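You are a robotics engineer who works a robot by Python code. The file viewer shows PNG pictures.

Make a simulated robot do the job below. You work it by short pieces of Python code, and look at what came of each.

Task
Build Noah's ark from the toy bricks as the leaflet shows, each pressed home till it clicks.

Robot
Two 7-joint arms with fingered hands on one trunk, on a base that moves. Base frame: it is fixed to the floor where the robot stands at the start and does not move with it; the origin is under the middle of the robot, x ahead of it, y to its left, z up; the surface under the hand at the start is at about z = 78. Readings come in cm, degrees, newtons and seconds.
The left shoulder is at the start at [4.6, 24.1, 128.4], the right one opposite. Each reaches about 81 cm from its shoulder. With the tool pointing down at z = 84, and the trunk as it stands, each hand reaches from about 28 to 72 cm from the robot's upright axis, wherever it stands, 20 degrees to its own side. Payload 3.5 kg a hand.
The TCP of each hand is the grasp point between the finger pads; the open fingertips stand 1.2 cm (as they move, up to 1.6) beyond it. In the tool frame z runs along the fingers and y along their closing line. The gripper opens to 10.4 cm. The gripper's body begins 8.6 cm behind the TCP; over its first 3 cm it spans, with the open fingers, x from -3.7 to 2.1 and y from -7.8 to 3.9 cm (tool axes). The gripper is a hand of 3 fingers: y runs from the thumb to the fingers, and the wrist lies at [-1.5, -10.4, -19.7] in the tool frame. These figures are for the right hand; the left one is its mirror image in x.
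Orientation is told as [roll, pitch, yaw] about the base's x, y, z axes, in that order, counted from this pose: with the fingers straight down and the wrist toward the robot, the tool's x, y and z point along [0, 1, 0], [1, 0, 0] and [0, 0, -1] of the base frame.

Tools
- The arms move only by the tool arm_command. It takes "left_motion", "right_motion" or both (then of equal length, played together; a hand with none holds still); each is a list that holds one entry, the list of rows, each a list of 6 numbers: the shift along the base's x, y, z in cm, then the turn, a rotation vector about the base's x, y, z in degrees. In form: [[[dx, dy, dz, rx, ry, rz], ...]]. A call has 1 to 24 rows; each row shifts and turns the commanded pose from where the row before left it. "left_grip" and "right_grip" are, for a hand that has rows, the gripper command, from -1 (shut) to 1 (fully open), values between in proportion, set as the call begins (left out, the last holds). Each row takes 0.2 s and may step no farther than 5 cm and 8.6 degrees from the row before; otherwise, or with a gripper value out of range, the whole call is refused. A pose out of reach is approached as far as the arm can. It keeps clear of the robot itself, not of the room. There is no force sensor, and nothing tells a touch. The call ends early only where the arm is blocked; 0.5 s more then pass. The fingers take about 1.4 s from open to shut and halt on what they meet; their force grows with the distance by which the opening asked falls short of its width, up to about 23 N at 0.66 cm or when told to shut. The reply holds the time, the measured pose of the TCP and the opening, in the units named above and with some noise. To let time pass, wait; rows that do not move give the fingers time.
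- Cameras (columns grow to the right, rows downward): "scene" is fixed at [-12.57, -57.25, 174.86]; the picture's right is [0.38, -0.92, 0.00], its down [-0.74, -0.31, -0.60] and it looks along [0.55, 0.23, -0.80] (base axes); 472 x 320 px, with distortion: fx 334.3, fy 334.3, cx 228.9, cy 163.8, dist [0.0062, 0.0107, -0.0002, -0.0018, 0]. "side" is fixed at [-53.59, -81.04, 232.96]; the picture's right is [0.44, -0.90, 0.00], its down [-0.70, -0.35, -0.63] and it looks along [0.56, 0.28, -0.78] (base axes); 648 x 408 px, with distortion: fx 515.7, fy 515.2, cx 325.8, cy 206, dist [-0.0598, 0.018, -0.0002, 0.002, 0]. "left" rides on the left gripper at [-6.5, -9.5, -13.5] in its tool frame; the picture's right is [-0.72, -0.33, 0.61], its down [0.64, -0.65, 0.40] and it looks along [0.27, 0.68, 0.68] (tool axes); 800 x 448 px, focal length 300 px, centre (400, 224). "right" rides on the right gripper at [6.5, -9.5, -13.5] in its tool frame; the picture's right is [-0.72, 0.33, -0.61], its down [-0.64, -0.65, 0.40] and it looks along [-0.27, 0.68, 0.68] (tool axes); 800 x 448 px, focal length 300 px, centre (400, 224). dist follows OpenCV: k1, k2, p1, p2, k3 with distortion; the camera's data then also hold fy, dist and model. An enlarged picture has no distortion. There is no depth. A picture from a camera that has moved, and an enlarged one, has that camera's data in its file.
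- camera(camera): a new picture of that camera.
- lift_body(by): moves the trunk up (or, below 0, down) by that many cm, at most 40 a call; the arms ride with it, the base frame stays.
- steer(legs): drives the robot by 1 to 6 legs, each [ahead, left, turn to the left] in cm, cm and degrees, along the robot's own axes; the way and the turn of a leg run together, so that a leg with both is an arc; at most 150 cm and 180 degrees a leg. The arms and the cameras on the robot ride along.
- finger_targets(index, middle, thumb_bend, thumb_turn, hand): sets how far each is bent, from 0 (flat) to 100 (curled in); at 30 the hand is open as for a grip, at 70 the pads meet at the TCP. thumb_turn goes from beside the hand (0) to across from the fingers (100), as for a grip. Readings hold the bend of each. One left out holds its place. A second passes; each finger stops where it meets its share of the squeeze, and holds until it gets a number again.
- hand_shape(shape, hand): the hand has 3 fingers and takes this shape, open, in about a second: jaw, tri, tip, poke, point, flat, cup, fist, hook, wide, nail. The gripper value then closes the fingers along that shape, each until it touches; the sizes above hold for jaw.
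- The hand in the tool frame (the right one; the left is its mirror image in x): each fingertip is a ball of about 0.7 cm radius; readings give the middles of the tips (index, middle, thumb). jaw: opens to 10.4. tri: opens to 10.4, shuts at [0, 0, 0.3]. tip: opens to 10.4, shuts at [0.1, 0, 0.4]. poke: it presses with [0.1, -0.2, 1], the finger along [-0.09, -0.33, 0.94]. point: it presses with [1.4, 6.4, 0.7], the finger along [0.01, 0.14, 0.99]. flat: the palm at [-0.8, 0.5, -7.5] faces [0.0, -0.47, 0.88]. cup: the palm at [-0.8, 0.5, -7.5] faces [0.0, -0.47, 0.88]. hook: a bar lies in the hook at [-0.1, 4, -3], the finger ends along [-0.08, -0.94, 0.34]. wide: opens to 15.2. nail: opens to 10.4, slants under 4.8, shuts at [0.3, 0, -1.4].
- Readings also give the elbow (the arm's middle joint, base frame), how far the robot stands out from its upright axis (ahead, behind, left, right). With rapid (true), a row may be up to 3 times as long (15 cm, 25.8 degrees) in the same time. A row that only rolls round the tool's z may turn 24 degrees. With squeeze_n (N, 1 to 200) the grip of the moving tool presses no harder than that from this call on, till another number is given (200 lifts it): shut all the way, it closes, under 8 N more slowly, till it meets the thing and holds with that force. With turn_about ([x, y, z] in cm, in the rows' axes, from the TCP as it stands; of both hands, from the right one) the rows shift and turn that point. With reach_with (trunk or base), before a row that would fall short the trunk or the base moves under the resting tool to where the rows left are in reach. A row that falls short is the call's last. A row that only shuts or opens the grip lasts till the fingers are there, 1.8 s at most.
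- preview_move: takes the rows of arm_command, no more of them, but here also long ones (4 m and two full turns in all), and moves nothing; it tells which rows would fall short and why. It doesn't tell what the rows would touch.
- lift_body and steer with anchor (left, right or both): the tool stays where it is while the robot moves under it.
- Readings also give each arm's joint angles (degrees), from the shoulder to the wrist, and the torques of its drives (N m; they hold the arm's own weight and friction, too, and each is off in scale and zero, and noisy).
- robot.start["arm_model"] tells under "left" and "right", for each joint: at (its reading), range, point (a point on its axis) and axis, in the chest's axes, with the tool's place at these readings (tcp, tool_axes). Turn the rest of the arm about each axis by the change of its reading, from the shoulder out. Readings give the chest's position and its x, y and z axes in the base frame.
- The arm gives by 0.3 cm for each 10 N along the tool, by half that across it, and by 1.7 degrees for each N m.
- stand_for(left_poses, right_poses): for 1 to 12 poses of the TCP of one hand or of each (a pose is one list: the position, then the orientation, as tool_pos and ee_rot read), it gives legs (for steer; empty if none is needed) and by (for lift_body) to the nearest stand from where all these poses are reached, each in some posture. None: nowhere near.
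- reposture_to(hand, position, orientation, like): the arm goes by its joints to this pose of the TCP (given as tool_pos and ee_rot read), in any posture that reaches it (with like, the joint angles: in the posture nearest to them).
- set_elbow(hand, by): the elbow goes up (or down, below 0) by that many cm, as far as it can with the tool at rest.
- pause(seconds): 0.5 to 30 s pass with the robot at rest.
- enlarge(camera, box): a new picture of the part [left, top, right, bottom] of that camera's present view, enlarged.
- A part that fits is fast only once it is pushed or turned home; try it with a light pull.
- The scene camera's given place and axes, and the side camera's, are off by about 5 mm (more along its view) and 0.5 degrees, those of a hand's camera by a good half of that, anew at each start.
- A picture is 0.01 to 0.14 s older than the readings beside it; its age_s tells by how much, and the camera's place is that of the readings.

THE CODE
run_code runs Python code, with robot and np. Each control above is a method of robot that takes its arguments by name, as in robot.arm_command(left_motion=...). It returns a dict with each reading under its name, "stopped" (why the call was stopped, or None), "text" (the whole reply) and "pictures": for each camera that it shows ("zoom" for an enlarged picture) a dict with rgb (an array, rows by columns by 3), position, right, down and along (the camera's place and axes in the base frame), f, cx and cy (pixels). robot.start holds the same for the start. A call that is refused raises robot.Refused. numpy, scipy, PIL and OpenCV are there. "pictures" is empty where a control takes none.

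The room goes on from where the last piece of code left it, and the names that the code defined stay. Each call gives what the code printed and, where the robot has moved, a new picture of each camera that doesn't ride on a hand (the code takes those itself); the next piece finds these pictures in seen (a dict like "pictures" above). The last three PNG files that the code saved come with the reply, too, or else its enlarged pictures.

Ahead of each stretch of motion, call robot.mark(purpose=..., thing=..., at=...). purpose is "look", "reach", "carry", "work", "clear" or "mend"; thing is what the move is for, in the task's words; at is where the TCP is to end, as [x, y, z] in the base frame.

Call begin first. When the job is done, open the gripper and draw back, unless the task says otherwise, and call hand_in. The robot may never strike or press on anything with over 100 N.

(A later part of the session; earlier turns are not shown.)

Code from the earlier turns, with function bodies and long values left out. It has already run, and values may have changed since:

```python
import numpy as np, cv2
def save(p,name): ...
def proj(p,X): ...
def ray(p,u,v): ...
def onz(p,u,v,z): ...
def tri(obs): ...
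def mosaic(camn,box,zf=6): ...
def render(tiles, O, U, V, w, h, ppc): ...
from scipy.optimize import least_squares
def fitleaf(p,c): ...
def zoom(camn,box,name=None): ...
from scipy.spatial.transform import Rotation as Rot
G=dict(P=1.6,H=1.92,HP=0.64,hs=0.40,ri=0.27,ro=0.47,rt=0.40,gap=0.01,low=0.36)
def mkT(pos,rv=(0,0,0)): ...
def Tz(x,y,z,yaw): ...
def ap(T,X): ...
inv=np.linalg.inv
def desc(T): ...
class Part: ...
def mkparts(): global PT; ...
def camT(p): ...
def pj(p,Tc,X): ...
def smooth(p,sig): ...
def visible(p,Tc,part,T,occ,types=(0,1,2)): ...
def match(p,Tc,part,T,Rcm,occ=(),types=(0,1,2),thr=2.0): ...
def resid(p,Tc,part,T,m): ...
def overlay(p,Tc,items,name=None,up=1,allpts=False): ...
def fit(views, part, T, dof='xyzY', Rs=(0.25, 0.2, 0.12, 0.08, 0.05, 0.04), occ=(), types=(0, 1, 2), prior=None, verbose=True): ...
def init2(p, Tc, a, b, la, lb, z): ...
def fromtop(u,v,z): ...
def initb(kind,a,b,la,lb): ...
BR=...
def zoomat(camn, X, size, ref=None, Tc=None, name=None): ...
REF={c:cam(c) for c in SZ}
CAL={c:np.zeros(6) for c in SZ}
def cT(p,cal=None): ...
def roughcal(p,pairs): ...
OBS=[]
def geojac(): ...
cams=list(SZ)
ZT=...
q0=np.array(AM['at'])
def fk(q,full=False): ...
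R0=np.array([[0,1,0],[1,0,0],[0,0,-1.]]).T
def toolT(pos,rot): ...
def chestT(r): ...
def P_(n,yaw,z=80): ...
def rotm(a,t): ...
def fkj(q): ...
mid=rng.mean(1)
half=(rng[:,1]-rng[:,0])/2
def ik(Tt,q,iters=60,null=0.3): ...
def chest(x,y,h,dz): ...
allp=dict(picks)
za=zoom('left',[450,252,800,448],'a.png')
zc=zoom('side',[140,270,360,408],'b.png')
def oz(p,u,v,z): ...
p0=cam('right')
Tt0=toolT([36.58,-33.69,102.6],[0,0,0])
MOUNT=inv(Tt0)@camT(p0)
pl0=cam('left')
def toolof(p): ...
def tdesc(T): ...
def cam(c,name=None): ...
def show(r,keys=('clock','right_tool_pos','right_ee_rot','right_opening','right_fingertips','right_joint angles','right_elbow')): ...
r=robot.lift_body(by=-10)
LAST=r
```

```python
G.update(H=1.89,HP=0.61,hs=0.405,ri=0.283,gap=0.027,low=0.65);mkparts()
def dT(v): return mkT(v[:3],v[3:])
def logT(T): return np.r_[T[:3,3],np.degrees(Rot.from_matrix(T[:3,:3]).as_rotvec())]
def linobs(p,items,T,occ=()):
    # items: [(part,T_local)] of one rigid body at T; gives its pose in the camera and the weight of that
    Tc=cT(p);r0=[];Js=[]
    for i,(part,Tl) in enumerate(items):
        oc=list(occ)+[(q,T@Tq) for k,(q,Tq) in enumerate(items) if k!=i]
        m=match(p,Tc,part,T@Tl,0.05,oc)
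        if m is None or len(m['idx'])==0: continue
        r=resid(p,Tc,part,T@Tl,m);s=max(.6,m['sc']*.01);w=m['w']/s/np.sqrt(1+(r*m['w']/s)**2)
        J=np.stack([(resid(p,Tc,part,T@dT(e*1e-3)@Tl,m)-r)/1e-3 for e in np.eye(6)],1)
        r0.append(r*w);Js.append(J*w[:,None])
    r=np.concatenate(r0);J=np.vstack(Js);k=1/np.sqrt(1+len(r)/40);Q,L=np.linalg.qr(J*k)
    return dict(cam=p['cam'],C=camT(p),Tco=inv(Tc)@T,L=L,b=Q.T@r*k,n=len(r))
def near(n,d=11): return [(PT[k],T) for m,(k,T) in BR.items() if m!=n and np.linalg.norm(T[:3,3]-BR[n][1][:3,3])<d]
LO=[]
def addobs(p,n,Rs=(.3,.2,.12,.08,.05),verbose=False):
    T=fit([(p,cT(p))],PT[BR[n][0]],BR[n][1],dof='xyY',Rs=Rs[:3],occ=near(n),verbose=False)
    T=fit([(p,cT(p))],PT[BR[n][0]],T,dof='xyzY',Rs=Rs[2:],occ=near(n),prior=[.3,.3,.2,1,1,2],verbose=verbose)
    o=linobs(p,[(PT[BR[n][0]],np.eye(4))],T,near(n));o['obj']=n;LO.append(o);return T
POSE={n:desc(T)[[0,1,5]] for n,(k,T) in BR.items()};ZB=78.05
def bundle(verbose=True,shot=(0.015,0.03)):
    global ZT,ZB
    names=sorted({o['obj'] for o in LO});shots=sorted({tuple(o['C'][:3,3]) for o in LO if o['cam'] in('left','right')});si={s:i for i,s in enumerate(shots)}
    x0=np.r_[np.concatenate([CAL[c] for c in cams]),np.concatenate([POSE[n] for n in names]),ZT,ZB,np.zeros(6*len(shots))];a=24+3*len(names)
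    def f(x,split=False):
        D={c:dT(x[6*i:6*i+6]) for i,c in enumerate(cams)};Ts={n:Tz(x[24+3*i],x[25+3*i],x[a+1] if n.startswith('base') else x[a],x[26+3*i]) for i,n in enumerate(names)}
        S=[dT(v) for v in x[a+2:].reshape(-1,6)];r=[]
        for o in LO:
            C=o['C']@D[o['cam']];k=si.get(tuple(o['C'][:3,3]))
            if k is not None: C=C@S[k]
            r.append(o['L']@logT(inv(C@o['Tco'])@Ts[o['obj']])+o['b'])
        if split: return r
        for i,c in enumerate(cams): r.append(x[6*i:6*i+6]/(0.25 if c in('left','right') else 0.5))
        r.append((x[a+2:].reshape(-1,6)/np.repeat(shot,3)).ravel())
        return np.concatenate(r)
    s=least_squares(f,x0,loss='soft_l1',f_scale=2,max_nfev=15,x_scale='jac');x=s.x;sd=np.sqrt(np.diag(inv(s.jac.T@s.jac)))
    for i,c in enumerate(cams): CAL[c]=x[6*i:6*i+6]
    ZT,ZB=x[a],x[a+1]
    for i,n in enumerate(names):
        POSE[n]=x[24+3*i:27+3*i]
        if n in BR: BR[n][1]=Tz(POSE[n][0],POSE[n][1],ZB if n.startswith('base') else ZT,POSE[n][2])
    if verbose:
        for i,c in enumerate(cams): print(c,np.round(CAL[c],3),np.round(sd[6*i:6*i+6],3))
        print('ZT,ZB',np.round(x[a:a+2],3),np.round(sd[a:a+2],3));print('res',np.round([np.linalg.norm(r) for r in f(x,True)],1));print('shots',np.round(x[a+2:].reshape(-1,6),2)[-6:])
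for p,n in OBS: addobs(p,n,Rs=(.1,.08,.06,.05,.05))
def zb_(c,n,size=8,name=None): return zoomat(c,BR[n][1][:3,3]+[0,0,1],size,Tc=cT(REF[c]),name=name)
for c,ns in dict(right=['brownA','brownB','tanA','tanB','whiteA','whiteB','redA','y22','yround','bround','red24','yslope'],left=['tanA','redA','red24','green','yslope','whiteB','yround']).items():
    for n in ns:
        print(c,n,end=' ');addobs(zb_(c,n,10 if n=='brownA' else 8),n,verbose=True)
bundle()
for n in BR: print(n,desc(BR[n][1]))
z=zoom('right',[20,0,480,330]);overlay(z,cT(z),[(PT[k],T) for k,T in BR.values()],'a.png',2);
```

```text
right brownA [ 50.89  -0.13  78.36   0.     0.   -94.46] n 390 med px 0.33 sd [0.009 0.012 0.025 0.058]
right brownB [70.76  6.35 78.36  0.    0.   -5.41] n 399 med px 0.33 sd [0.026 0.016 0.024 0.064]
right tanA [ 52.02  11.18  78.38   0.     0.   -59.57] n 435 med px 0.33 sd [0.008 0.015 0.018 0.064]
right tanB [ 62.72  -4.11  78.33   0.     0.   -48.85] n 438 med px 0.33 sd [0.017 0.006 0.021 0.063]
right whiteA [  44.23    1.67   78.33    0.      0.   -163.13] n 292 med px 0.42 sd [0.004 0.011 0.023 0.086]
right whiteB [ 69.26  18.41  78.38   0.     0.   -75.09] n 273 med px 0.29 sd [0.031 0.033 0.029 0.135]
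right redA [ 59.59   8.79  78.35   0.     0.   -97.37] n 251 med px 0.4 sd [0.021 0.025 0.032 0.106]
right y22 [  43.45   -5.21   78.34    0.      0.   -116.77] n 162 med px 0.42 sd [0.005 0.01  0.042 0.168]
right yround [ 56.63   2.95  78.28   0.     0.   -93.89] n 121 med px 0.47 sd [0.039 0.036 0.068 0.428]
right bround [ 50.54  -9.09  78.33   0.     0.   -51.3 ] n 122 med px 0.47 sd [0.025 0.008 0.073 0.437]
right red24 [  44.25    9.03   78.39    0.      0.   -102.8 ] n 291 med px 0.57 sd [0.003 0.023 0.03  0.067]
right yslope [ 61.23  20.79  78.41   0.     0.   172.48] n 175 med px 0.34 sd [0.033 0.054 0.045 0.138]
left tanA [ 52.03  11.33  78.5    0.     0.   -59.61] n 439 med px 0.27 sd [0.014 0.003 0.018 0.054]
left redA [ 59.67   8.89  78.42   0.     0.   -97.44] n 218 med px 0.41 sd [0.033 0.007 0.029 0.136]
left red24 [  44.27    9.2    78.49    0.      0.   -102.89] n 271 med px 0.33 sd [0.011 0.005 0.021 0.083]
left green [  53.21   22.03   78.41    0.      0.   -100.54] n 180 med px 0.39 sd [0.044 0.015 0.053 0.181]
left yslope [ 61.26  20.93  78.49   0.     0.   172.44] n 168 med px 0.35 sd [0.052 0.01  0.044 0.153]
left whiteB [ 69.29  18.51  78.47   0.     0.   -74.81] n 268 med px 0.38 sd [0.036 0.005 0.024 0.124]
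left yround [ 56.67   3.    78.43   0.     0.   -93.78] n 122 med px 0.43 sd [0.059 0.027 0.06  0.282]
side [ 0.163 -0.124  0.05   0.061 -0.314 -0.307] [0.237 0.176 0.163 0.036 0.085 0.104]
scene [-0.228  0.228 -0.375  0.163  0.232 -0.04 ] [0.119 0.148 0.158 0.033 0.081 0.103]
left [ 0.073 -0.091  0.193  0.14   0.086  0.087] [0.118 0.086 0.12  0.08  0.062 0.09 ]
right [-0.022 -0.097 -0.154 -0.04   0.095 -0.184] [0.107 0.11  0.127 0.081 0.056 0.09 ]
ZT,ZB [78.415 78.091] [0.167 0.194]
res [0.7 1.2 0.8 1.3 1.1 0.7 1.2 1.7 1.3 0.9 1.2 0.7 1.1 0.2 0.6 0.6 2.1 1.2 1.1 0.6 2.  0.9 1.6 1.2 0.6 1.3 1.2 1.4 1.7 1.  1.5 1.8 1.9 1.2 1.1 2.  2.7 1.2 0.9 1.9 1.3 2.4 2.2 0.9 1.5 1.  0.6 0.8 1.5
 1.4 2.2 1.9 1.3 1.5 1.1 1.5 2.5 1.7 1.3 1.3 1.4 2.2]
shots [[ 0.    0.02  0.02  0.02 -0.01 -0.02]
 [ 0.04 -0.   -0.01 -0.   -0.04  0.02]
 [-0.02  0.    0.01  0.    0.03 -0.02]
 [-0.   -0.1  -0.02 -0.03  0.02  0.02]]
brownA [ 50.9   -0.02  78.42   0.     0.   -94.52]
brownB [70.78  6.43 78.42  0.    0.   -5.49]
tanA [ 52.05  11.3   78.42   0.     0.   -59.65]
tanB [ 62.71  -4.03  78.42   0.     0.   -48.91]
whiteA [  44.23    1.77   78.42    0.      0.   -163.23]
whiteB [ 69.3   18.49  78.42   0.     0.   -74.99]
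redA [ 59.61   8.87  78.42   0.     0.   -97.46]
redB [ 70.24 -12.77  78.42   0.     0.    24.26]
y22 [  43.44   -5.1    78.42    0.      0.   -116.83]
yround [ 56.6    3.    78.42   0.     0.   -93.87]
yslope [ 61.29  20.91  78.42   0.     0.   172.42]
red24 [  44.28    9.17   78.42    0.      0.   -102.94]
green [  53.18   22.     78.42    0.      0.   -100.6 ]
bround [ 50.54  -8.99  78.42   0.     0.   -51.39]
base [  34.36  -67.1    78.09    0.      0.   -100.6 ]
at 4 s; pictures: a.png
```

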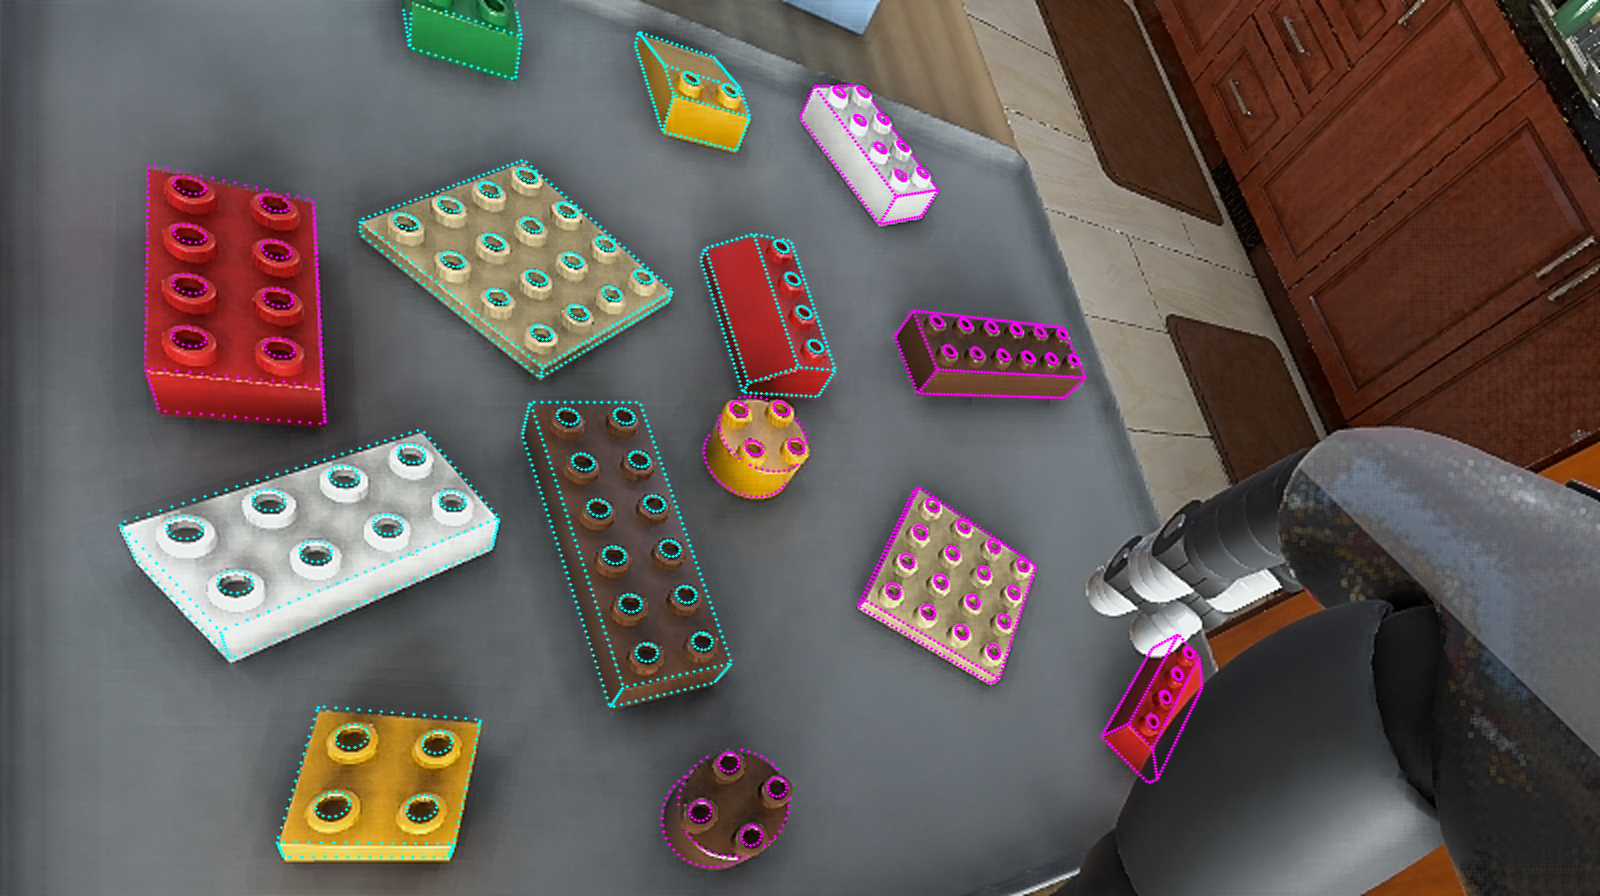

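```python
from scipy.interpolate import BSpline
def mkrows(A,ctrl,vmax=4.4,wmax=8.0,ramp=2.0,n=None):
    # A and ctrl: [x,y,z,roll,pitch,yaw]; a clamped B-spline through the control points, eased at both ends
    Cp=np.array([A]+list(ctrl),float);k=min(3,len(Cp)-1);t=np.r_[[0]*k,np.linspace(0,1,len(Cp)-k+1),[1]*k]
    u=np.linspace(0,1,400);S=BSpline(t,Cp,k)(u);d=np.diff(S,axis=0)
    s=np.r_[0,np.cumsum(np.maximum(np.linalg.norm(d[:,:3],axis=1)/vmax,np.linalg.norm(d[:,3:],axis=1)/wmax)+1e-9)]
    N=n or max(1,int(np.ceil(s[-1]+min(ramp,np.sqrt(s[-1]*ramp)))))
    a=min(ramp,N/2);tt=np.linspace(0,N,N*20+1);v=np.minimum(1,np.minimum(tt,N-tt)/a+1e-6);c=np.r_[0,np.cumsum((v[1:]+v[:-1])/2)];c=c[::20]/c[-1]*s[-1]
    W=np.stack([np.interp(c,s,S[:,i]) for i in range(6)],1);rows=[]
    for a_,b_ in zip(W[:-1],W[1:]):
        dr=(Rot.from_euler('xyz',b_[3:],degrees=True)*Rot.from_euler('xyz',a_[3:],degrees=True).inv()).as_rotvec(degrees=True)
        rows.append([float(x) for x in np.r_[b_[:3]-a_[:3],dr]])
    return rows,W
def meas(r=None):
    r=r or LAST;m=np.r_[r['right_tool_pos'],r['right_ee_rot']];return m
def gv(op): return float(np.clip(op/5.2-1,-1,1))
def play(rows,end,op=None,**kw):
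    global CMD,LAST
    if op is not None: kw['right_grip']=gv(op)
    for i in range(0,len(rows),24):
        r=robot.arm_command(right_motion=[rows[i:i+24]],**kw);LAST=r
        if r['stopped']: break
    CMD=np.array(end,float);show(r);print('   cmd',np.round(CMD,2),'meas-cmd',np.round(meas()-CMD,2))
    if r['stopped']: print(r['text'])
    return r
def move(*ctrl,op=None,vmax=4.4,wmax=8.0,ramp=2.0,n=None,check=True,**kw):
    rows,W=mkrows(CMD,ctrl,vmax,wmax,ramp,n)
    if check and len(rows)<=24:
        t=robot.preview_move(right_motion=[rows])['text']
        if not t.startswith('every row'): print(t);raise RuntimeError('not in reach')
    return play(rows,W[-1],op,**kw)
def grip(op,**kw): return play([[0.]*6],CMD,op,**kw)
CMD=np.array([52.83,-12.05,91.8,0.15,1.4,30.45])
print(robot.preview_move(right_motion=[[[0,0,0,0,0,0]]])['text']);print(ap(toolT(CMD[:3],CMD[3:]),LAST['right_fingertips']))
move([51.5,-1.5,89,0,0,0],[50.87,-0.35,84,0,0,-4.5],op=4.3)
cam('right','r.png');cam('left','l.png');
```

```text
every row is in reach
right fingertips at the last pose, as now bent (base frame): [[57.5, -8.6, 91.3], [58.5, -10.0, 91.2], [47.8, -15.1, 91.7]]
[[ 57.47755769  -8.60924204  91.33096679]
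 [ 58.44333032  -9.9785284   91.27319064]
 [ 47.71203281 -15.09277113  91.70536541]]
right hand would fall short: row 2 (row 2: joint 4 at its end (1 is at the shoulder); short by 1.9 cm and 5.0 degrees; another posture of the arm reaches the last pose; with reach_with the robot looks for a place from which the rows are in reach)
right fingertips at the last pose, as now bent (base frame): [[56.7, -0.2, 83.7], [56.7, -1.9, 83.6], [45.0, 0.1, 83.8]]
Traceback (most recent call last):
  File "code21", line 36, in <module>
    move([51.5,-1.5,89,0,0,0],[50.87,-0.35,84,0,0,-4.5],op=4.3)
    ~~~~^^^^^^^^^^^^^^^^^^^^^^^^^^^^^^^^^^^^^^^^^^^^^^^^^^^^^^^
  File "code21", line 31, in move
    if not t.startswith('every row'): print(t);raise RuntimeError('not in reach')
                                               ^^^^^^^^^^^^^^^^^^^^^^^^^^^^^^^^^^
RuntimeError: not in reach
at 4 s; pictures: scene, side
```

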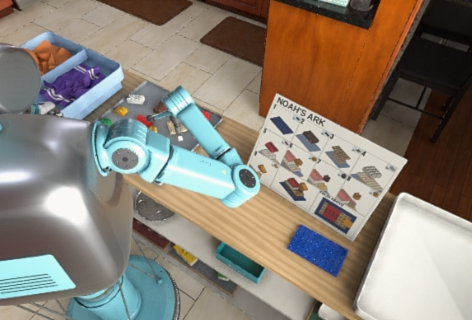

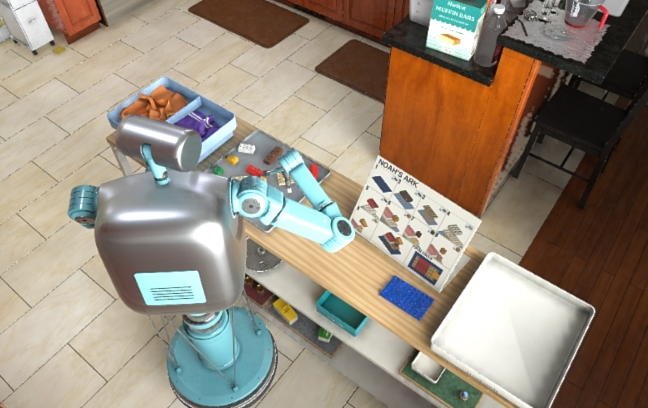

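```python
def swd(W):
    S=ap(chestT(LAST),[2,-24.05,0]);return np.array([np.linalg.norm(ap(toolT(w[:3],w[3:]),[-1.5,-10.4,-19.7])-S) for w in np.atleast_2d(W)])
print(np.round(ap(chestT(LAST),[2,-24.05,0]),1),swd(CMD))
ctrl=[[53.5,-4,88.5,0,0,22],[50.87,-0.35,84,0,0,-4.5]]
rows,W=mkrows(CMD,ctrl);print(np.round(swd(W),1))
move(*ctrl,op=4.3)
cam('right','r.png');cam('left','l.png');
```

```text
[ 22.4 -18.6 118.3] [23.6338623]
[23.6 23.7 24.1 25.  26.2 27.6 28.7 29.1]
stopped: None | clock=5.6 tool_pos=[50.86, -0.33, 83.97] ee_rot=[-0.4, 0.2, -4.4] opening=4.22 fingertips=[[0.62, 2.8, 0.37], [-1.15, 2.72, 0.39], [-0.07, -2.88, 0.36]] joint angles=[17.8, 25.7, -31.9, 131.6, -8.2, -111.9, 65.1] elbow=[34.44, -25.29, 91.06]
   cmd [50.87 -0.35 84.    0.    0.   -4.5 ] meas-cmd [-0.01  0.02 -0.03 -0.4   0.2   0.1 ]
at 6 s; pictures: scene, side, r.png, l.png
```

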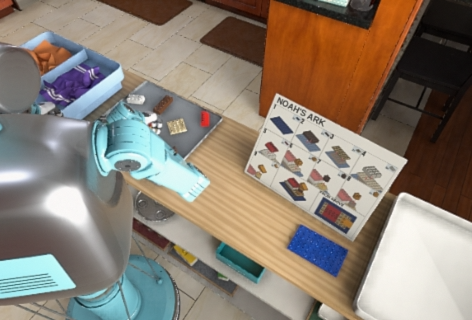

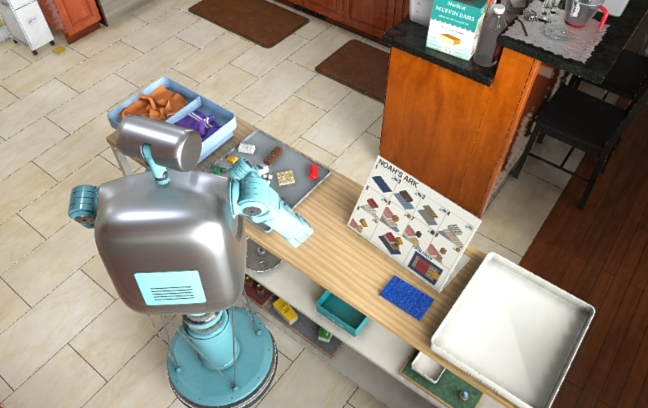

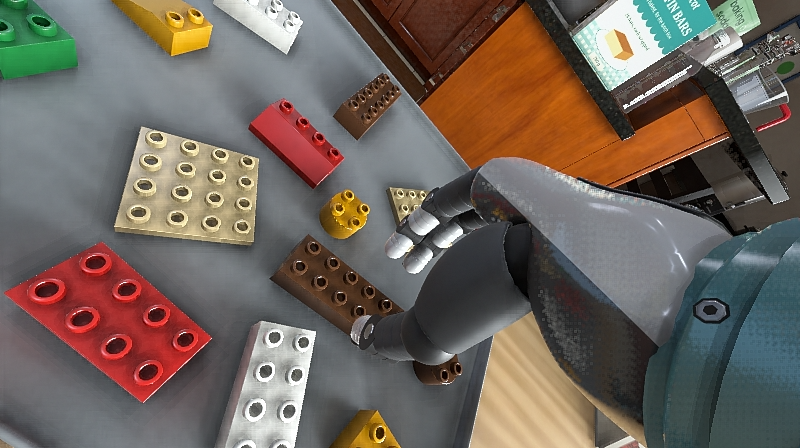

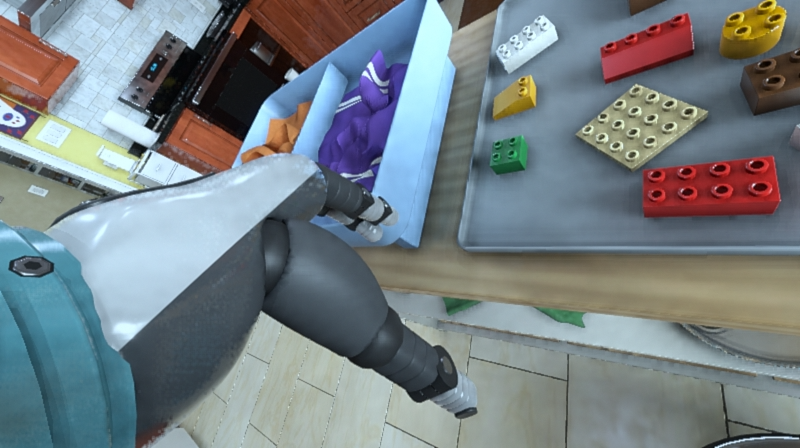

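```python
for n in ['tanA','red24','redA','yround','brownB']: print(n,end=' ');addobs(zb_('right',n,9),n,verbose=True)
bundle(shot=(0.04,0.05))
def tipsov(im,p,up=1,r=None):
    r=r or LAST;Tc=cT(p);Tt=toolof(p)
    for t in r['right_fingertips']:
        c=ap(Tt,t);d=c-Tc[:3,3];d/=np.linalg.norm(d);a=np.cross(d,[0,0,1]);a/=np.linalg.norm(a);b=np.cross(d,a)
        k=np.linspace(0,2*np.pi,40)[:,None]
        for u in pj(p,Tc,c+0.7*(np.cos(k)*a+np.sin(k)*b)): cv2.circle(im,(int(u[0]*up),int(u[1]*up)),1,(0,255,0),-1)
    return im
z=zoom('right',[240,200,530,370]);im=overlay(z,cT(z),[(PT[k],T) for k,T in BR.values()],None,2);save(tipsov(im,z,2),'a.png')
```

```text
tanA [ 51.82  11.47  78.31   0.     0.   -59.53] n 418 med px 0.37 sd [0.007 0.004 0.012 0.06 ]
red24 [  44.06    9.3    78.36    0.      0.   -102.83] n 271 med px 0.5 sd [0.003 0.005 0.019 0.068]
redA [ 59.43   9.07  78.27   0.     0.   -97.49] n 244 med px 0.4 sd [0.021 0.005 0.021 0.136]
yround [ 56.43   3.17  78.26   0.     0.   -93.75] n 122 med px 0.37 sd [0.043 0.011 0.052 0.339]
brownB [70.59  6.63 78.29  0.    0.   -5.42] n 396 med px 0.38 sd [0.035 0.003 0.022 0.052]
side [ 0.162 -0.123  0.044  0.061 -0.313 -0.306] [0.224 0.173 0.161 0.036 0.071 0.083]
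scene [-0.228  0.229 -0.379  0.163  0.232 -0.04 ] [0.129 0.143 0.156 0.033 0.066 0.081]
left [ 0.074 -0.09   0.192  0.14   0.086  0.089] [0.123 0.099 0.128 0.07  0.058 0.077]
right [-0.022 -0.102 -0.153 -0.046  0.096 -0.19 ] [0.117 0.105 0.132 0.068 0.053 0.076]
ZT,ZB [78.415 78.09 ] [0.168 0.195]
res [0.7 1.5 0.8 1.3 1.  0.7 1.3 1.7 1.3 0.9 1.2 0.6 1.1 0.2 0.6 0.5 2.1 1.3 1.2 0.6 2.  0.9 1.7 1.1 0.6 1.4 1.2 1.8 2.1 0.9 1.7 2.  2.  1.1 1.4 1.9 2.8 1.8 0.9 2.2 1.8 2.4 2.4 0.7 2.3 0.8 0.7 0.9 1.7
 2.  3.  2.  1.3 1.6 1.4 2.  2.3 3.  1.4 1.6 1.7 3.7 1.4 2.7 2.2 3.  2.7]
shots [[-0.    0.02  0.01  0.01 -0.   -0.02]
 [ 0.01  0.   -0.   -0.01 -0.01  0.01]
 [-0.   -0.    0.    0.    0.   -0.01]
 [-0.   -0.09 -0.02 -0.02  0.    0.04]
 [ 0.19 -0.07  0.11 -0.02  0.14  0.1 ]]
at 6 s; pictures: a.png
```

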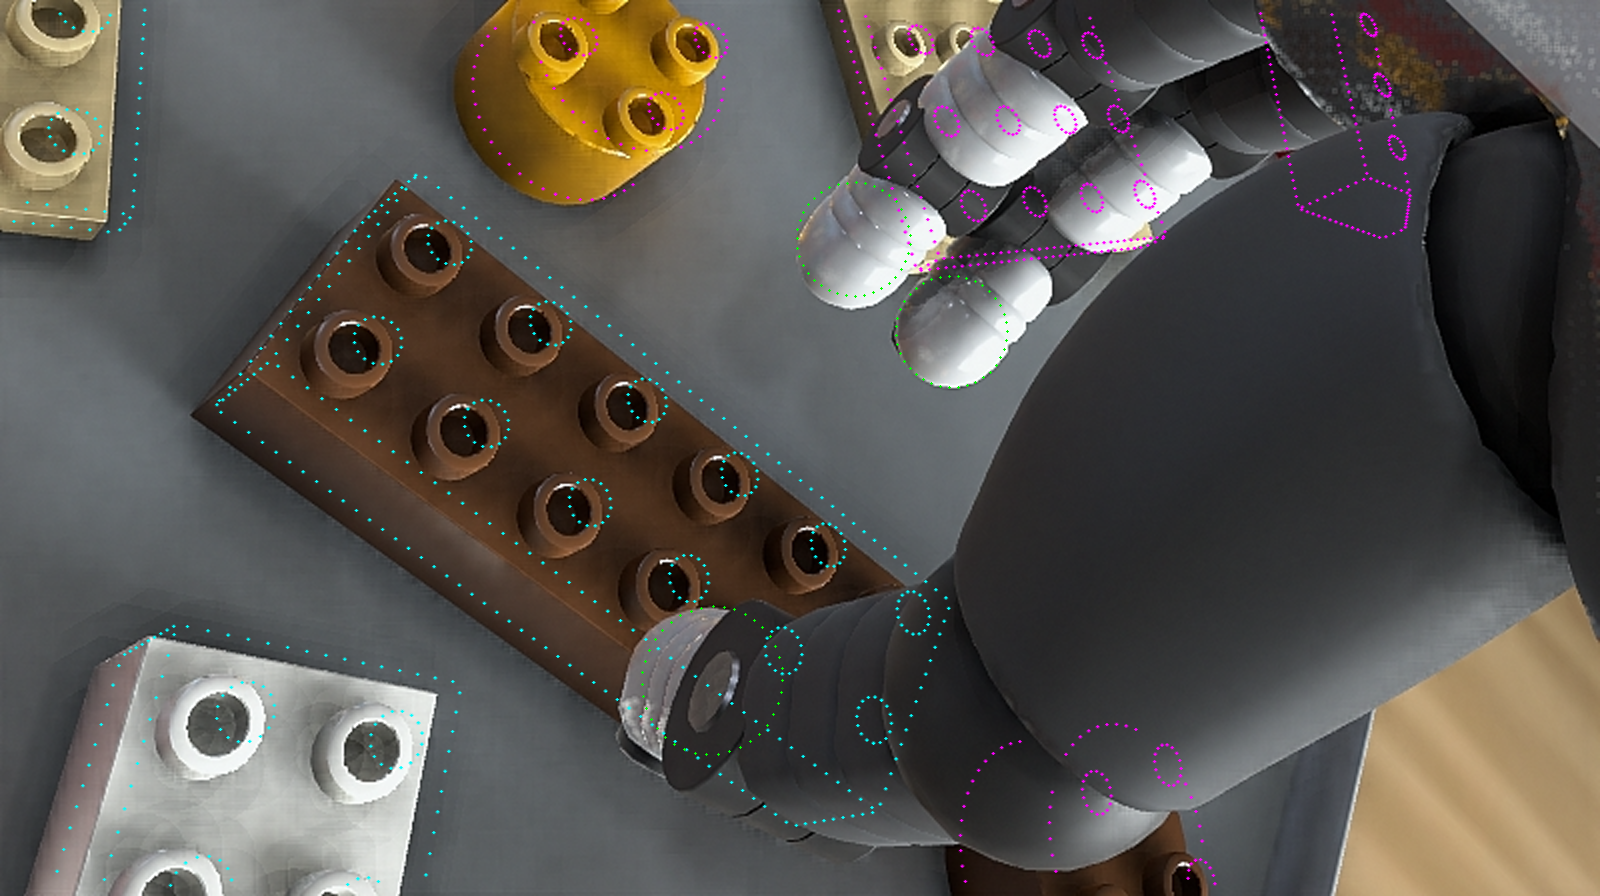

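```python
print(z['age_s'],tdesc(toolof(z)))
LAST=robot.pause(seconds=0.5);show(LAST)
p=cam('right');print(p['age_s'],tdesc(toolof(p)))
key=tuple(LO[-1]['C'][:3,3]);LOold=[o for o in LO if tuple(o['C'][:3,3])==key];LO[:]=[o for o in LO if tuple(o['C'][:3,3])!=key]
for n in ['tanA','red24','redA','yround','brownB']: print(n,desc(BR[n][1]),end=' ');addobs(zb_('right',n,9),n,verbose=True)
z=zoom('right',[240,200,530,370]);im=overlay(z,cT(z),[(PT[k],T) for k,T in BR.values()],None,2);save(tipsov(im,z,2),'a.png')
```

```text
0.015 [50.72 -0.2  83.95 -0.28  0.06 -4.29]
stopped: None | clock=6.1 tool_pos=[50.87, -0.32, 83.99] ee_rot=[-0.4, 0.2, -4.3] opening=4.33 fingertips=[[0.62, 2.8, 0.37], [-1.09, 2.96, 0.44], [0.03, -2.96, 0.36]] joint angles=[17.8, 25.7, -31.8, 131.7, -8.1, -111.8, 65.0] elbow=[34.44, -25.29, 91.06]
0.026 [50.73 -0.19 83.96 -0.24  0.06 -4.2 ]
tanA [ 52.04  11.3   78.42   0.     0.   -59.65] [ 51.83  11.46  78.31   0.     0.   -59.54] n 418 med px 0.38 sd [0.007 0.004 0.012 0.057]
red24 [  44.27    9.16   78.42    0.      0.   -102.94] [  44.06    9.3    78.35    0.      0.   -102.81] n 271 med px 0.54 sd [0.003 0.005 0.02  0.072]
redA [ 59.61   8.87  78.42   0.     0.   -97.49] [ 59.43   9.06  78.26   0.     0.   -97.49] n 244 med px 0.36 sd [0.019 0.004 0.02  0.128]
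yround [ 56.6    3.    78.42   0.     0.   -93.86] [ 56.44   3.17  78.24   0.     0.   -93.69] n 122 med px 0.33 sd [0.04  0.012 0.05  0.367]
brownB [70.79  6.43 78.42  0.    0.   -5.51] [70.61  6.63 78.27  0.    0.   -5.42] n 397 med px 0.39 sd [0.035 0.003 0.022 0.051]
at 6 s; pictures: scene, side, a.png
```

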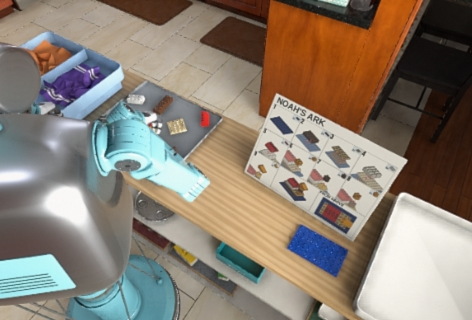

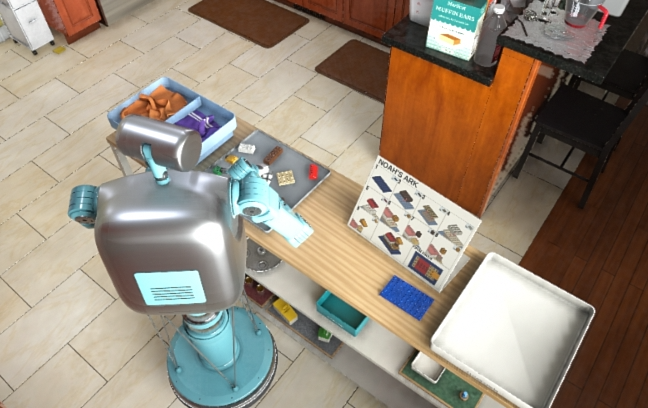

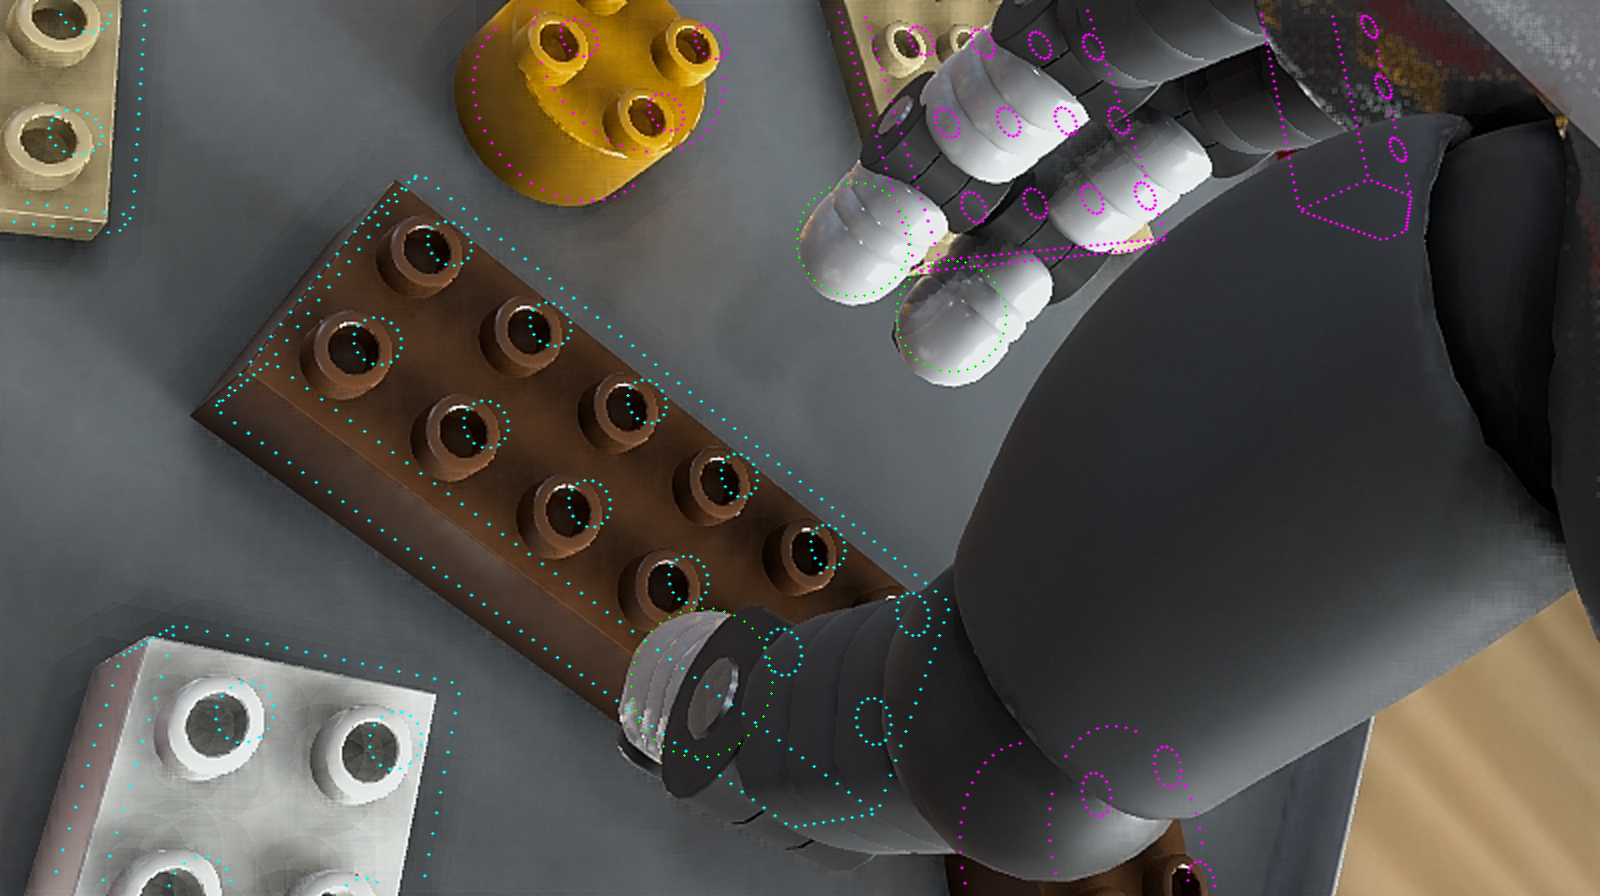

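```python
print(robot.camera(camera='right').keys())
camT0=camT
def camT(p):
    return p['tool']@MOUNT if 'tool' in p else camT0(p)
def curtool(): m=meas();return toolT(m[:3],m[3:])
_zoom=zoom
def zoom(camn,box,name=None):
    p=_zoom(camn,box,name)
    if camn=='right': p['tool']=curtool();p['tips']=np.array(LAST['right_fingertips'])
    return p
def cam(c,name=None):
    r=robot.camera(camera=c); p=r['pictures'][c];p['cam']=c;REF[c]=p
    if c=='right': p['tool']=curtool();p['tips']=np.array(LAST['right_fingertips'])
    if name: save(p,name)
    return p
reads=[[36.56,-33.62,102.57,0,0,0],[52.83,-12.03,91.79,0.1,1.4,30.4],[50.865,-0.325,83.98,-0.4,0.2,-4.35]]
for o in LO:
    if o['cam']=='right':
        t=(o['C']@inv(MOUNT))[:3,3];m=min(reads,key=lambda m:np.linalg.norm(t-m[:3]));o['C']=toolT(m[:3],m[3:])@MOUNT
bundle(shot=(0.03,0.05))
for n in BR: print(n,desc(BR[n][1]))
cam('right');z=zoom('right',[240,200,530,370]);im=overlay(z,cT(z),[(PT[k],T) for k,T in BR.values()],None,2);save(tipsov(im,z,2),'a.png')
```

```text
dict_keys(['stopped', 'text', 'taken', 'pictures'])
side [ 0.16  -0.123  0.058  0.061 -0.314 -0.305] [0.196 0.164 0.154 0.037 0.059 0.061]
scene [-0.23   0.229 -0.369  0.162  0.231 -0.039] [0.113 0.131 0.148 0.033 0.052 0.059]
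left [ 0.076 -0.09   0.196  0.139  0.086  0.093] [0.115 0.087 0.122 0.056 0.051 0.061]
right [-0.011 -0.102 -0.159 -0.046  0.104 -0.187] [0.11  0.089 0.125 0.058 0.044 0.058]
ZT,ZB [78.412 78.088] [0.167 0.195]
res [0.8 1.4 0.6 1.5 1.1 0.8 1.3 1.5 1.1 0.8 1.3 0.7 1.1 0.2 0.7 0.6 2.1 1.2 1.2 0.5 2.1 1.1 1.9 1.2 0.7 1.5 1.3 1.7 1.5 0.9 1.7 2.  2.1 1.4 1.3 1.5 3.7 2.8 1.2 1.6 2.5 3.3 3.2 1.5 1.9 2.1 0.4 1.8 2.5
 1.8 1.4 2.7 1.6 1.5 1.  2.2 2.4 3.3 1.4 1.4 1.9 3.8 1.3 2.3 2.2 2.2 2. ]
shots [[ 0.01  0.02  0.03 -0.    0.02 -0.02]
 [ 0.01  0.   -0.   -0.   -0.    0.01]
 [-0.   -0.    0.01  0.    0.   -0.01]
 [-0.   -0.05 -0.05  0.08 -0.01  0.04]
 [ 0.06 -0.03 -0.04  0.12  0.09  0.04]]
brownA [ 50.9   -0.02  78.41   0.     0.   -94.54]
brownB [70.78  6.43 78.41  0.    0.   -5.51]
tanA [ 52.05  11.3   78.41   0.     0.   -59.65]
tanB [ 62.71  -4.03  78.41   0.     0.   -48.93]
whiteA [  44.23    1.78   78.41    0.      0.   -163.24]
whiteB [ 69.3   18.49  78.41   0.     0.   -74.97]
redA [ 59.61   8.87  78.41   0.     0.   -97.48]
redB [ 70.23 -12.76  78.41   0.     0.    24.24]
y22 [  43.44   -5.09   78.41    0.      0.   -116.85]
yround [ 56.6    3.    78.41   0.     0.   -93.86]
yslope [ 61.29  20.91  78.41   0.     0.   172.42]
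red24 [  44.28    9.17   78.41    0.      0.   -102.95]
green [  53.17   22.     78.41    0.      0.   -100.6 ]
bround [ 50.53  -8.98  78.41   0.     0.   -51.4 ]
base [  34.36  -67.1    78.09    0.      0.   -100.6 ]
at 6 s; pictures: a.png
```

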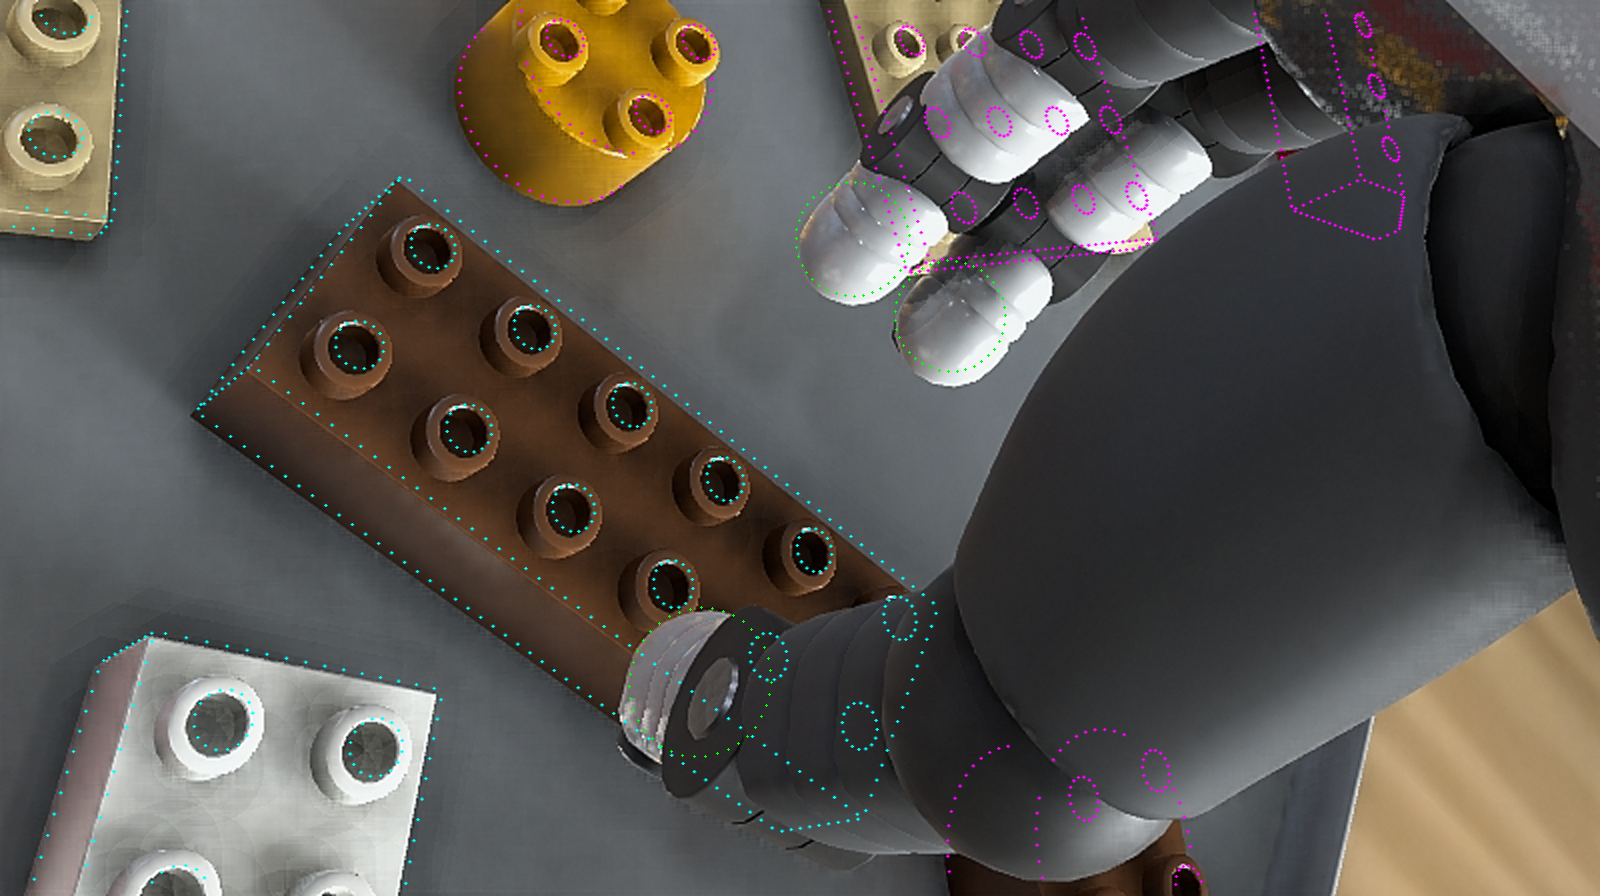

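```python
move([50.9,-0.38,80.12,0.35,-0.2,-4.65],vmax=2.0)
grip(0)
cam('right','r.png');z=zoom('right',[240,190,530,370],'a.png')
print(LAST['right_joint torques'],LAST['right_bend'])
```

```text
stopped: None | clock=7.3 tool_pos=[50.82, -0.35, 80.04] ee_rot=[0.3, -0.1, -4.9] opening=4.33 fingertips=[[0.62, 2.8, 0.37], [-1.09, 2.96, 0.44], [0.03, -2.96, 0.36]] joint angles=[13.5, 26.0, -32.8, 126.9, -10.6, -103.6, 68.3] elbow=[32.43, -26.35, 91.03]
   cmd [50.9  -0.38 80.12  0.35 -0.2  -4.65] meas-cmd [-0.08  0.03 -0.08 -0.05  0.1  -0.25]
stopped: None | clock=8.7 tool_pos=[50.81, -0.35, 80.04] ee_rot=[0.3, -0.2, -4.7] opening=2.61 fingertips=[[0.59, 2.0, 0.47], [-1.14, 1.96, 0.44], [0.08, -2.09, 0.31]] joint angles=[13.5, 26.1, -32.8, 126.9, -10.6, -103.6, 68.3] elbow=[32.43, -26.35, 91.03]
   cmd [50.9  -0.38 80.12  0.35 -0.2  -4.65] meas-cmd [-0.09  0.03 -0.08 -0.05  0.   -0.05]
[5.72, 2.28, 2.58, 5.08, -0.54, 0.26, 0.01] [60.0, 60.0, 60.0, 100.0]
at 9 s; pictures: scene, side, r.png, a.png
```

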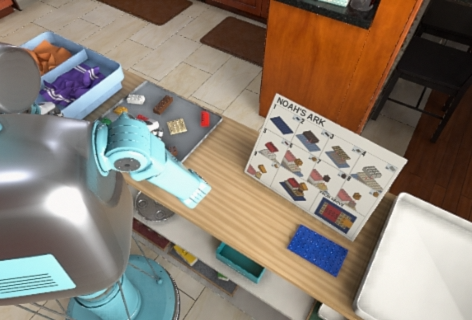

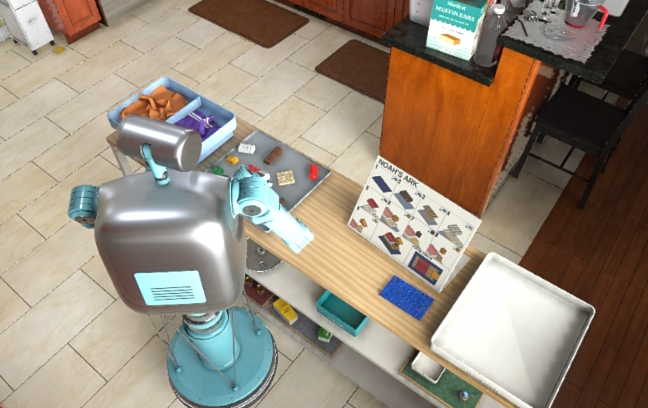

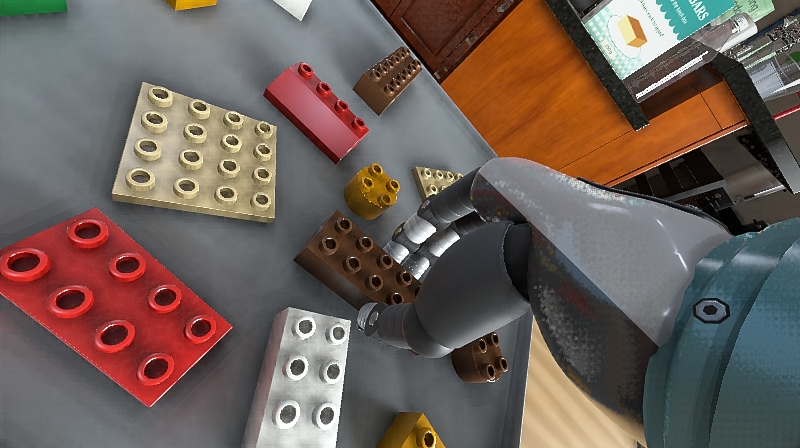

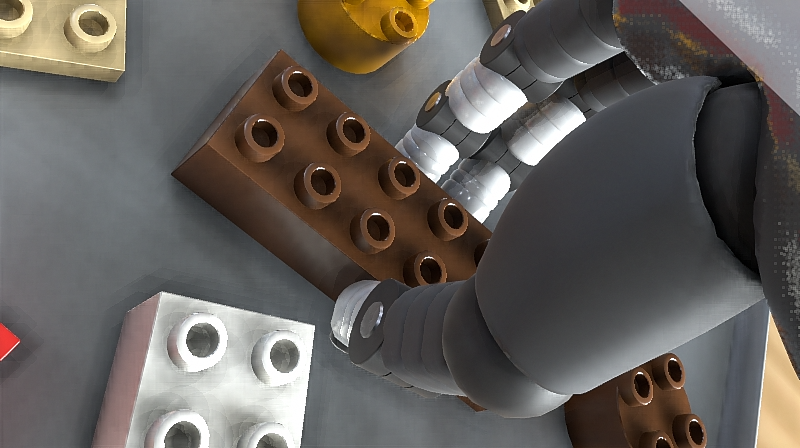

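```python
def bundle(verbose=True,shot=(0.04,0.06)):
    global ZT,ZB
    names=sorted({o['obj'] for o in LO});shots=sorted({tuple(o['C'][:3,3]) for o in LO if o['cam'] in('left','right')});si={s:i for i,s in enumerate(shots)}
    x=np.r_[np.concatenate([CAL[c] for c in cams]),np.concatenate([POSE[n] for n in names]),ZT,ZB,np.zeros(6*len(shots))];a=24+3*len(names)
    def ro(o,x):
        i=cams.index(o['cam']);j=names.index(o['obj']);k=si.get(tuple(o['C'][:3,3]));C=o['C']
        if k is not None:
            Mi=inv(MOUNT) if o['cam']=='right' else np.eye(4);C=C@Mi@dT(x[a+2+6*k:a+8+6*k])@inv(Mi)
        C=C@dT(x[6*i:6*i+6]);T=Tz(x[24+3*j],x[25+3*j],x[a+1] if o['obj'].startswith('base') else x[a],x[26+3*j])
        return o['L']@logT(inv(C@o['Tco'])@T)+o['b']
    def cols(o):
        i=cams.index(o['cam']);j=names.index(o['obj']);k=si.get(tuple(o['C'][:3,3]))
        return list(range(6*i,6*i+6))+list(range(24+3*j,27+3*j))+[a+1 if o['obj'].startswith('base') else a]+([] if k is None else list(range(a+2+6*k,a+8+6*k)))
    pw=np.zeros(len(x))
    for i,c in enumerate(cams): pw[6*i:6*i+6]=1/(0.25 if c in('left','right') else 0.5)
    pw[a+2:]=np.tile(1/np.repeat(shot,3),len(shots))
    for it in range(4):
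        Hh=np.diag(pw**2+1e-9);g=pw**2*x;rs=[]
        for o in LO:
            r=ro(o,x);cs=cols(o);J=np.zeros((6,len(cs)));rs.append(np.linalg.norm(r))
            for m,c in enumerate(cs):
                y=x.copy();y[c]+=1e-4;J[:,m]=(ro(o,y)-r)/1e-4
            w=1/np.sqrt(1+(r@r)/9);Hh[np.ix_(cs,cs)]+=w*J.T@J;g[cs]+=w*J.T@r
        x=x-np.linalg.solve(Hh,g)
    sd=np.sqrt(np.diag(inv(Hh)))
    for i,c in enumerate(cams): CAL[c]=x[6*i:6*i+6]
    ZT,ZB=x[a],x[a+1]
    for i,n in enumerate(names):
        POSE[n]=x[24+3*i:27+3*i]
        if n in BR: BR[n][1]=Tz(POSE[n][0],POSE[n][1],ZB if n.startswith('base') else ZT,POSE[n][2])
    if verbose:
        for i,c in enumerate(cams): print(c,np.round(CAL[c],3),np.round(sd[6*i:6*i+6],3))
        print('ZT,ZB',np.round(x[a:a+2],3),np.round(sd[a:a+2],3));print('res',np.round(rs,1));print('shots',np.round(x[a+2:].reshape(-1,6),2))
def handmask(p):
    h,w=p['rgb'].shape[:2];s=p['f']/300.3;m=np.zeros((h,w),np.uint8)
    def q(u): return (np.array(u,float)-[400,224])*s+[p['cx'],p['cy']]
    cv2.fillPoly(m,[q([(468,160),(520,150),(600,180),(730,220),(800,220),(800,448),(640,448),(535,325),(470,350),(440,362),(410,355),(408,310),(423,268),(458,238),(478,226),(466,200)]).astype(np.int32)],1)
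    u=pj(p,cT(p),ap(p['tool'],p['tips']));I=lambda v:tuple(int(x) for x in v)
    cv2.line(m,I(q((425,325))),I(u[2]+[0,3*s]),1,int(46*s));cv2.circle(m,I(q((425,325))),int(34*s),1,-1)
    for k,b in ((0,(478,188)),(1,(490,212))):
        mid_=(q(b)+u[k])/2+np.array([-8,-8])*s
        cv2.polylines(m,[np.array([I(q(b)),I(mid_),I(u[k])])],False,1,int(30*s))
    p['mask']=m>0;return p
def zr(X,size,name=None): return handmask(zoomat('right',X,size,Tc=cT(REF['right']),name=name))
def shade(im,p,up):
    m=cv2.resize(p['mask'].astype(np.uint8),None,fx=up,fy=up,interpolation=cv2.INTER_NEAREST);cs,_=cv2.findContours(m,cv2.RETR_LIST,cv2.CHAIN_APPROX_SIMPLE);cv2.drawContours(im,cs,-1,(0,160,0),1);return im
for n in ['tanA','red24','redA','yround']: print(n,end=' ');addobs(zb_('right',n,9),n,verbose=True)
bundle()
z=zr(BR['brownA'][1][:3,3]+[0,1,1],9)
T=fit([(z,cT(z))],PT['b26'],BR['brownA'][1],dof='xyzRPY',prior=[.3,.3,.3,3,3,3]);HELD=inv(curtool())@T;print(desc(BR['brownA'][1]),'in tool',np.round(HELD,3))
save(shade(overlay(z,cT(z),[(PT['b26'],T)],None,2),z,2),'a.png')
```

```text
tanA [ 51.9   11.25  78.29   0.     0.   -59.51] n 414 med px 0.33 sd [0.007 0.004 0.01  0.059]
red24 [  44.13    9.09   78.31    0.      0.   -102.81] n 248 med px 0.5 sd [0.003 0.005 0.018 0.088]
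redA [ 59.5    8.85  78.27   0.     0.   -97.44] n 235 med px 0.43 sd [0.021 0.005 0.016 0.159]
yround [ 56.52   2.96  78.26   0.     0.   -93.77] n 122 med px 0.43 sd [0.043 0.012 0.041 0.378]
side [ 0.107 -0.143  0.075  0.054 -0.318 -0.344] [0.191 0.158 0.146 0.035 0.054 0.056]
scene [-0.278  0.233 -0.334  0.162  0.223 -0.078] [0.116 0.126 0.14  0.032 0.048 0.054]
left [ 0.078 -0.009  0.241  0.122  0.047  0.042] [0.113 0.087 0.118 0.057 0.054 0.062]
right [-0.04  -0.156 -0.158  0.034  0.095 -0.154] [0.107 0.088 0.119 0.051 0.041 0.054]
ZT,ZB [78.356 78.058] [0.16  0.187]
res [0.8 1.2 0.8 1.4 1.1 0.9 1.3 1.8 1.4 1.1 1.1 0.7 1.2 0.2 0.7 0.7 2.  1.1 1.2 0.5 2.  0.9 1.5 1.3 0.5 1.3 1.  1.2 1.5 1.1 1.4 1.8 1.7 1.4 0.9 1.  2.5 0.8 0.8 1.6 1.1 2.1 1.7 1.1 1.5 1.  0.6 0.9 1.4
 1.4 1.5 1.6 1.5 1.9 0.6 1.2 2.7 1.  1.2 1.4 1.2 2.2 0.7 2.2 2.  1.4 1.5 0.7 1.7 1.7 1.9]
shots [[-0.1  -0.03  0.08  0.04 -0.02 -0.05]
 [ 0.05 -0.01 -0.   -0.   -0.07  0.02]
 [-0.04  0.01  0.01  0.01  0.07 -0.02]
 [ 0.05  0.01 -0.01  0.05  0.01 -0.05]
 [ 0.06  0.04 -0.05  0.02 -0.01  0.13]
 [-0.01 -0.02 -0.03 -0.1   0.01 -0.04]]
[ 50.71  -0.    78.39  -0.54  -0.74 -96.25] n 193 med px 0.37 sd [0.019 0.013 0.029 0.325 0.24  0.218]
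[ 50.88   0.06  78.36   0.     0.   -94.48] in tool [[-0.999 -0.027  0.018  0.328]
 [-0.027  1.     0.013 -0.134]
 [-0.018  0.013 -1.     1.653]
 [ 0.     0.     0.     1.   ]]
at 9 s; pictures: a.png
```

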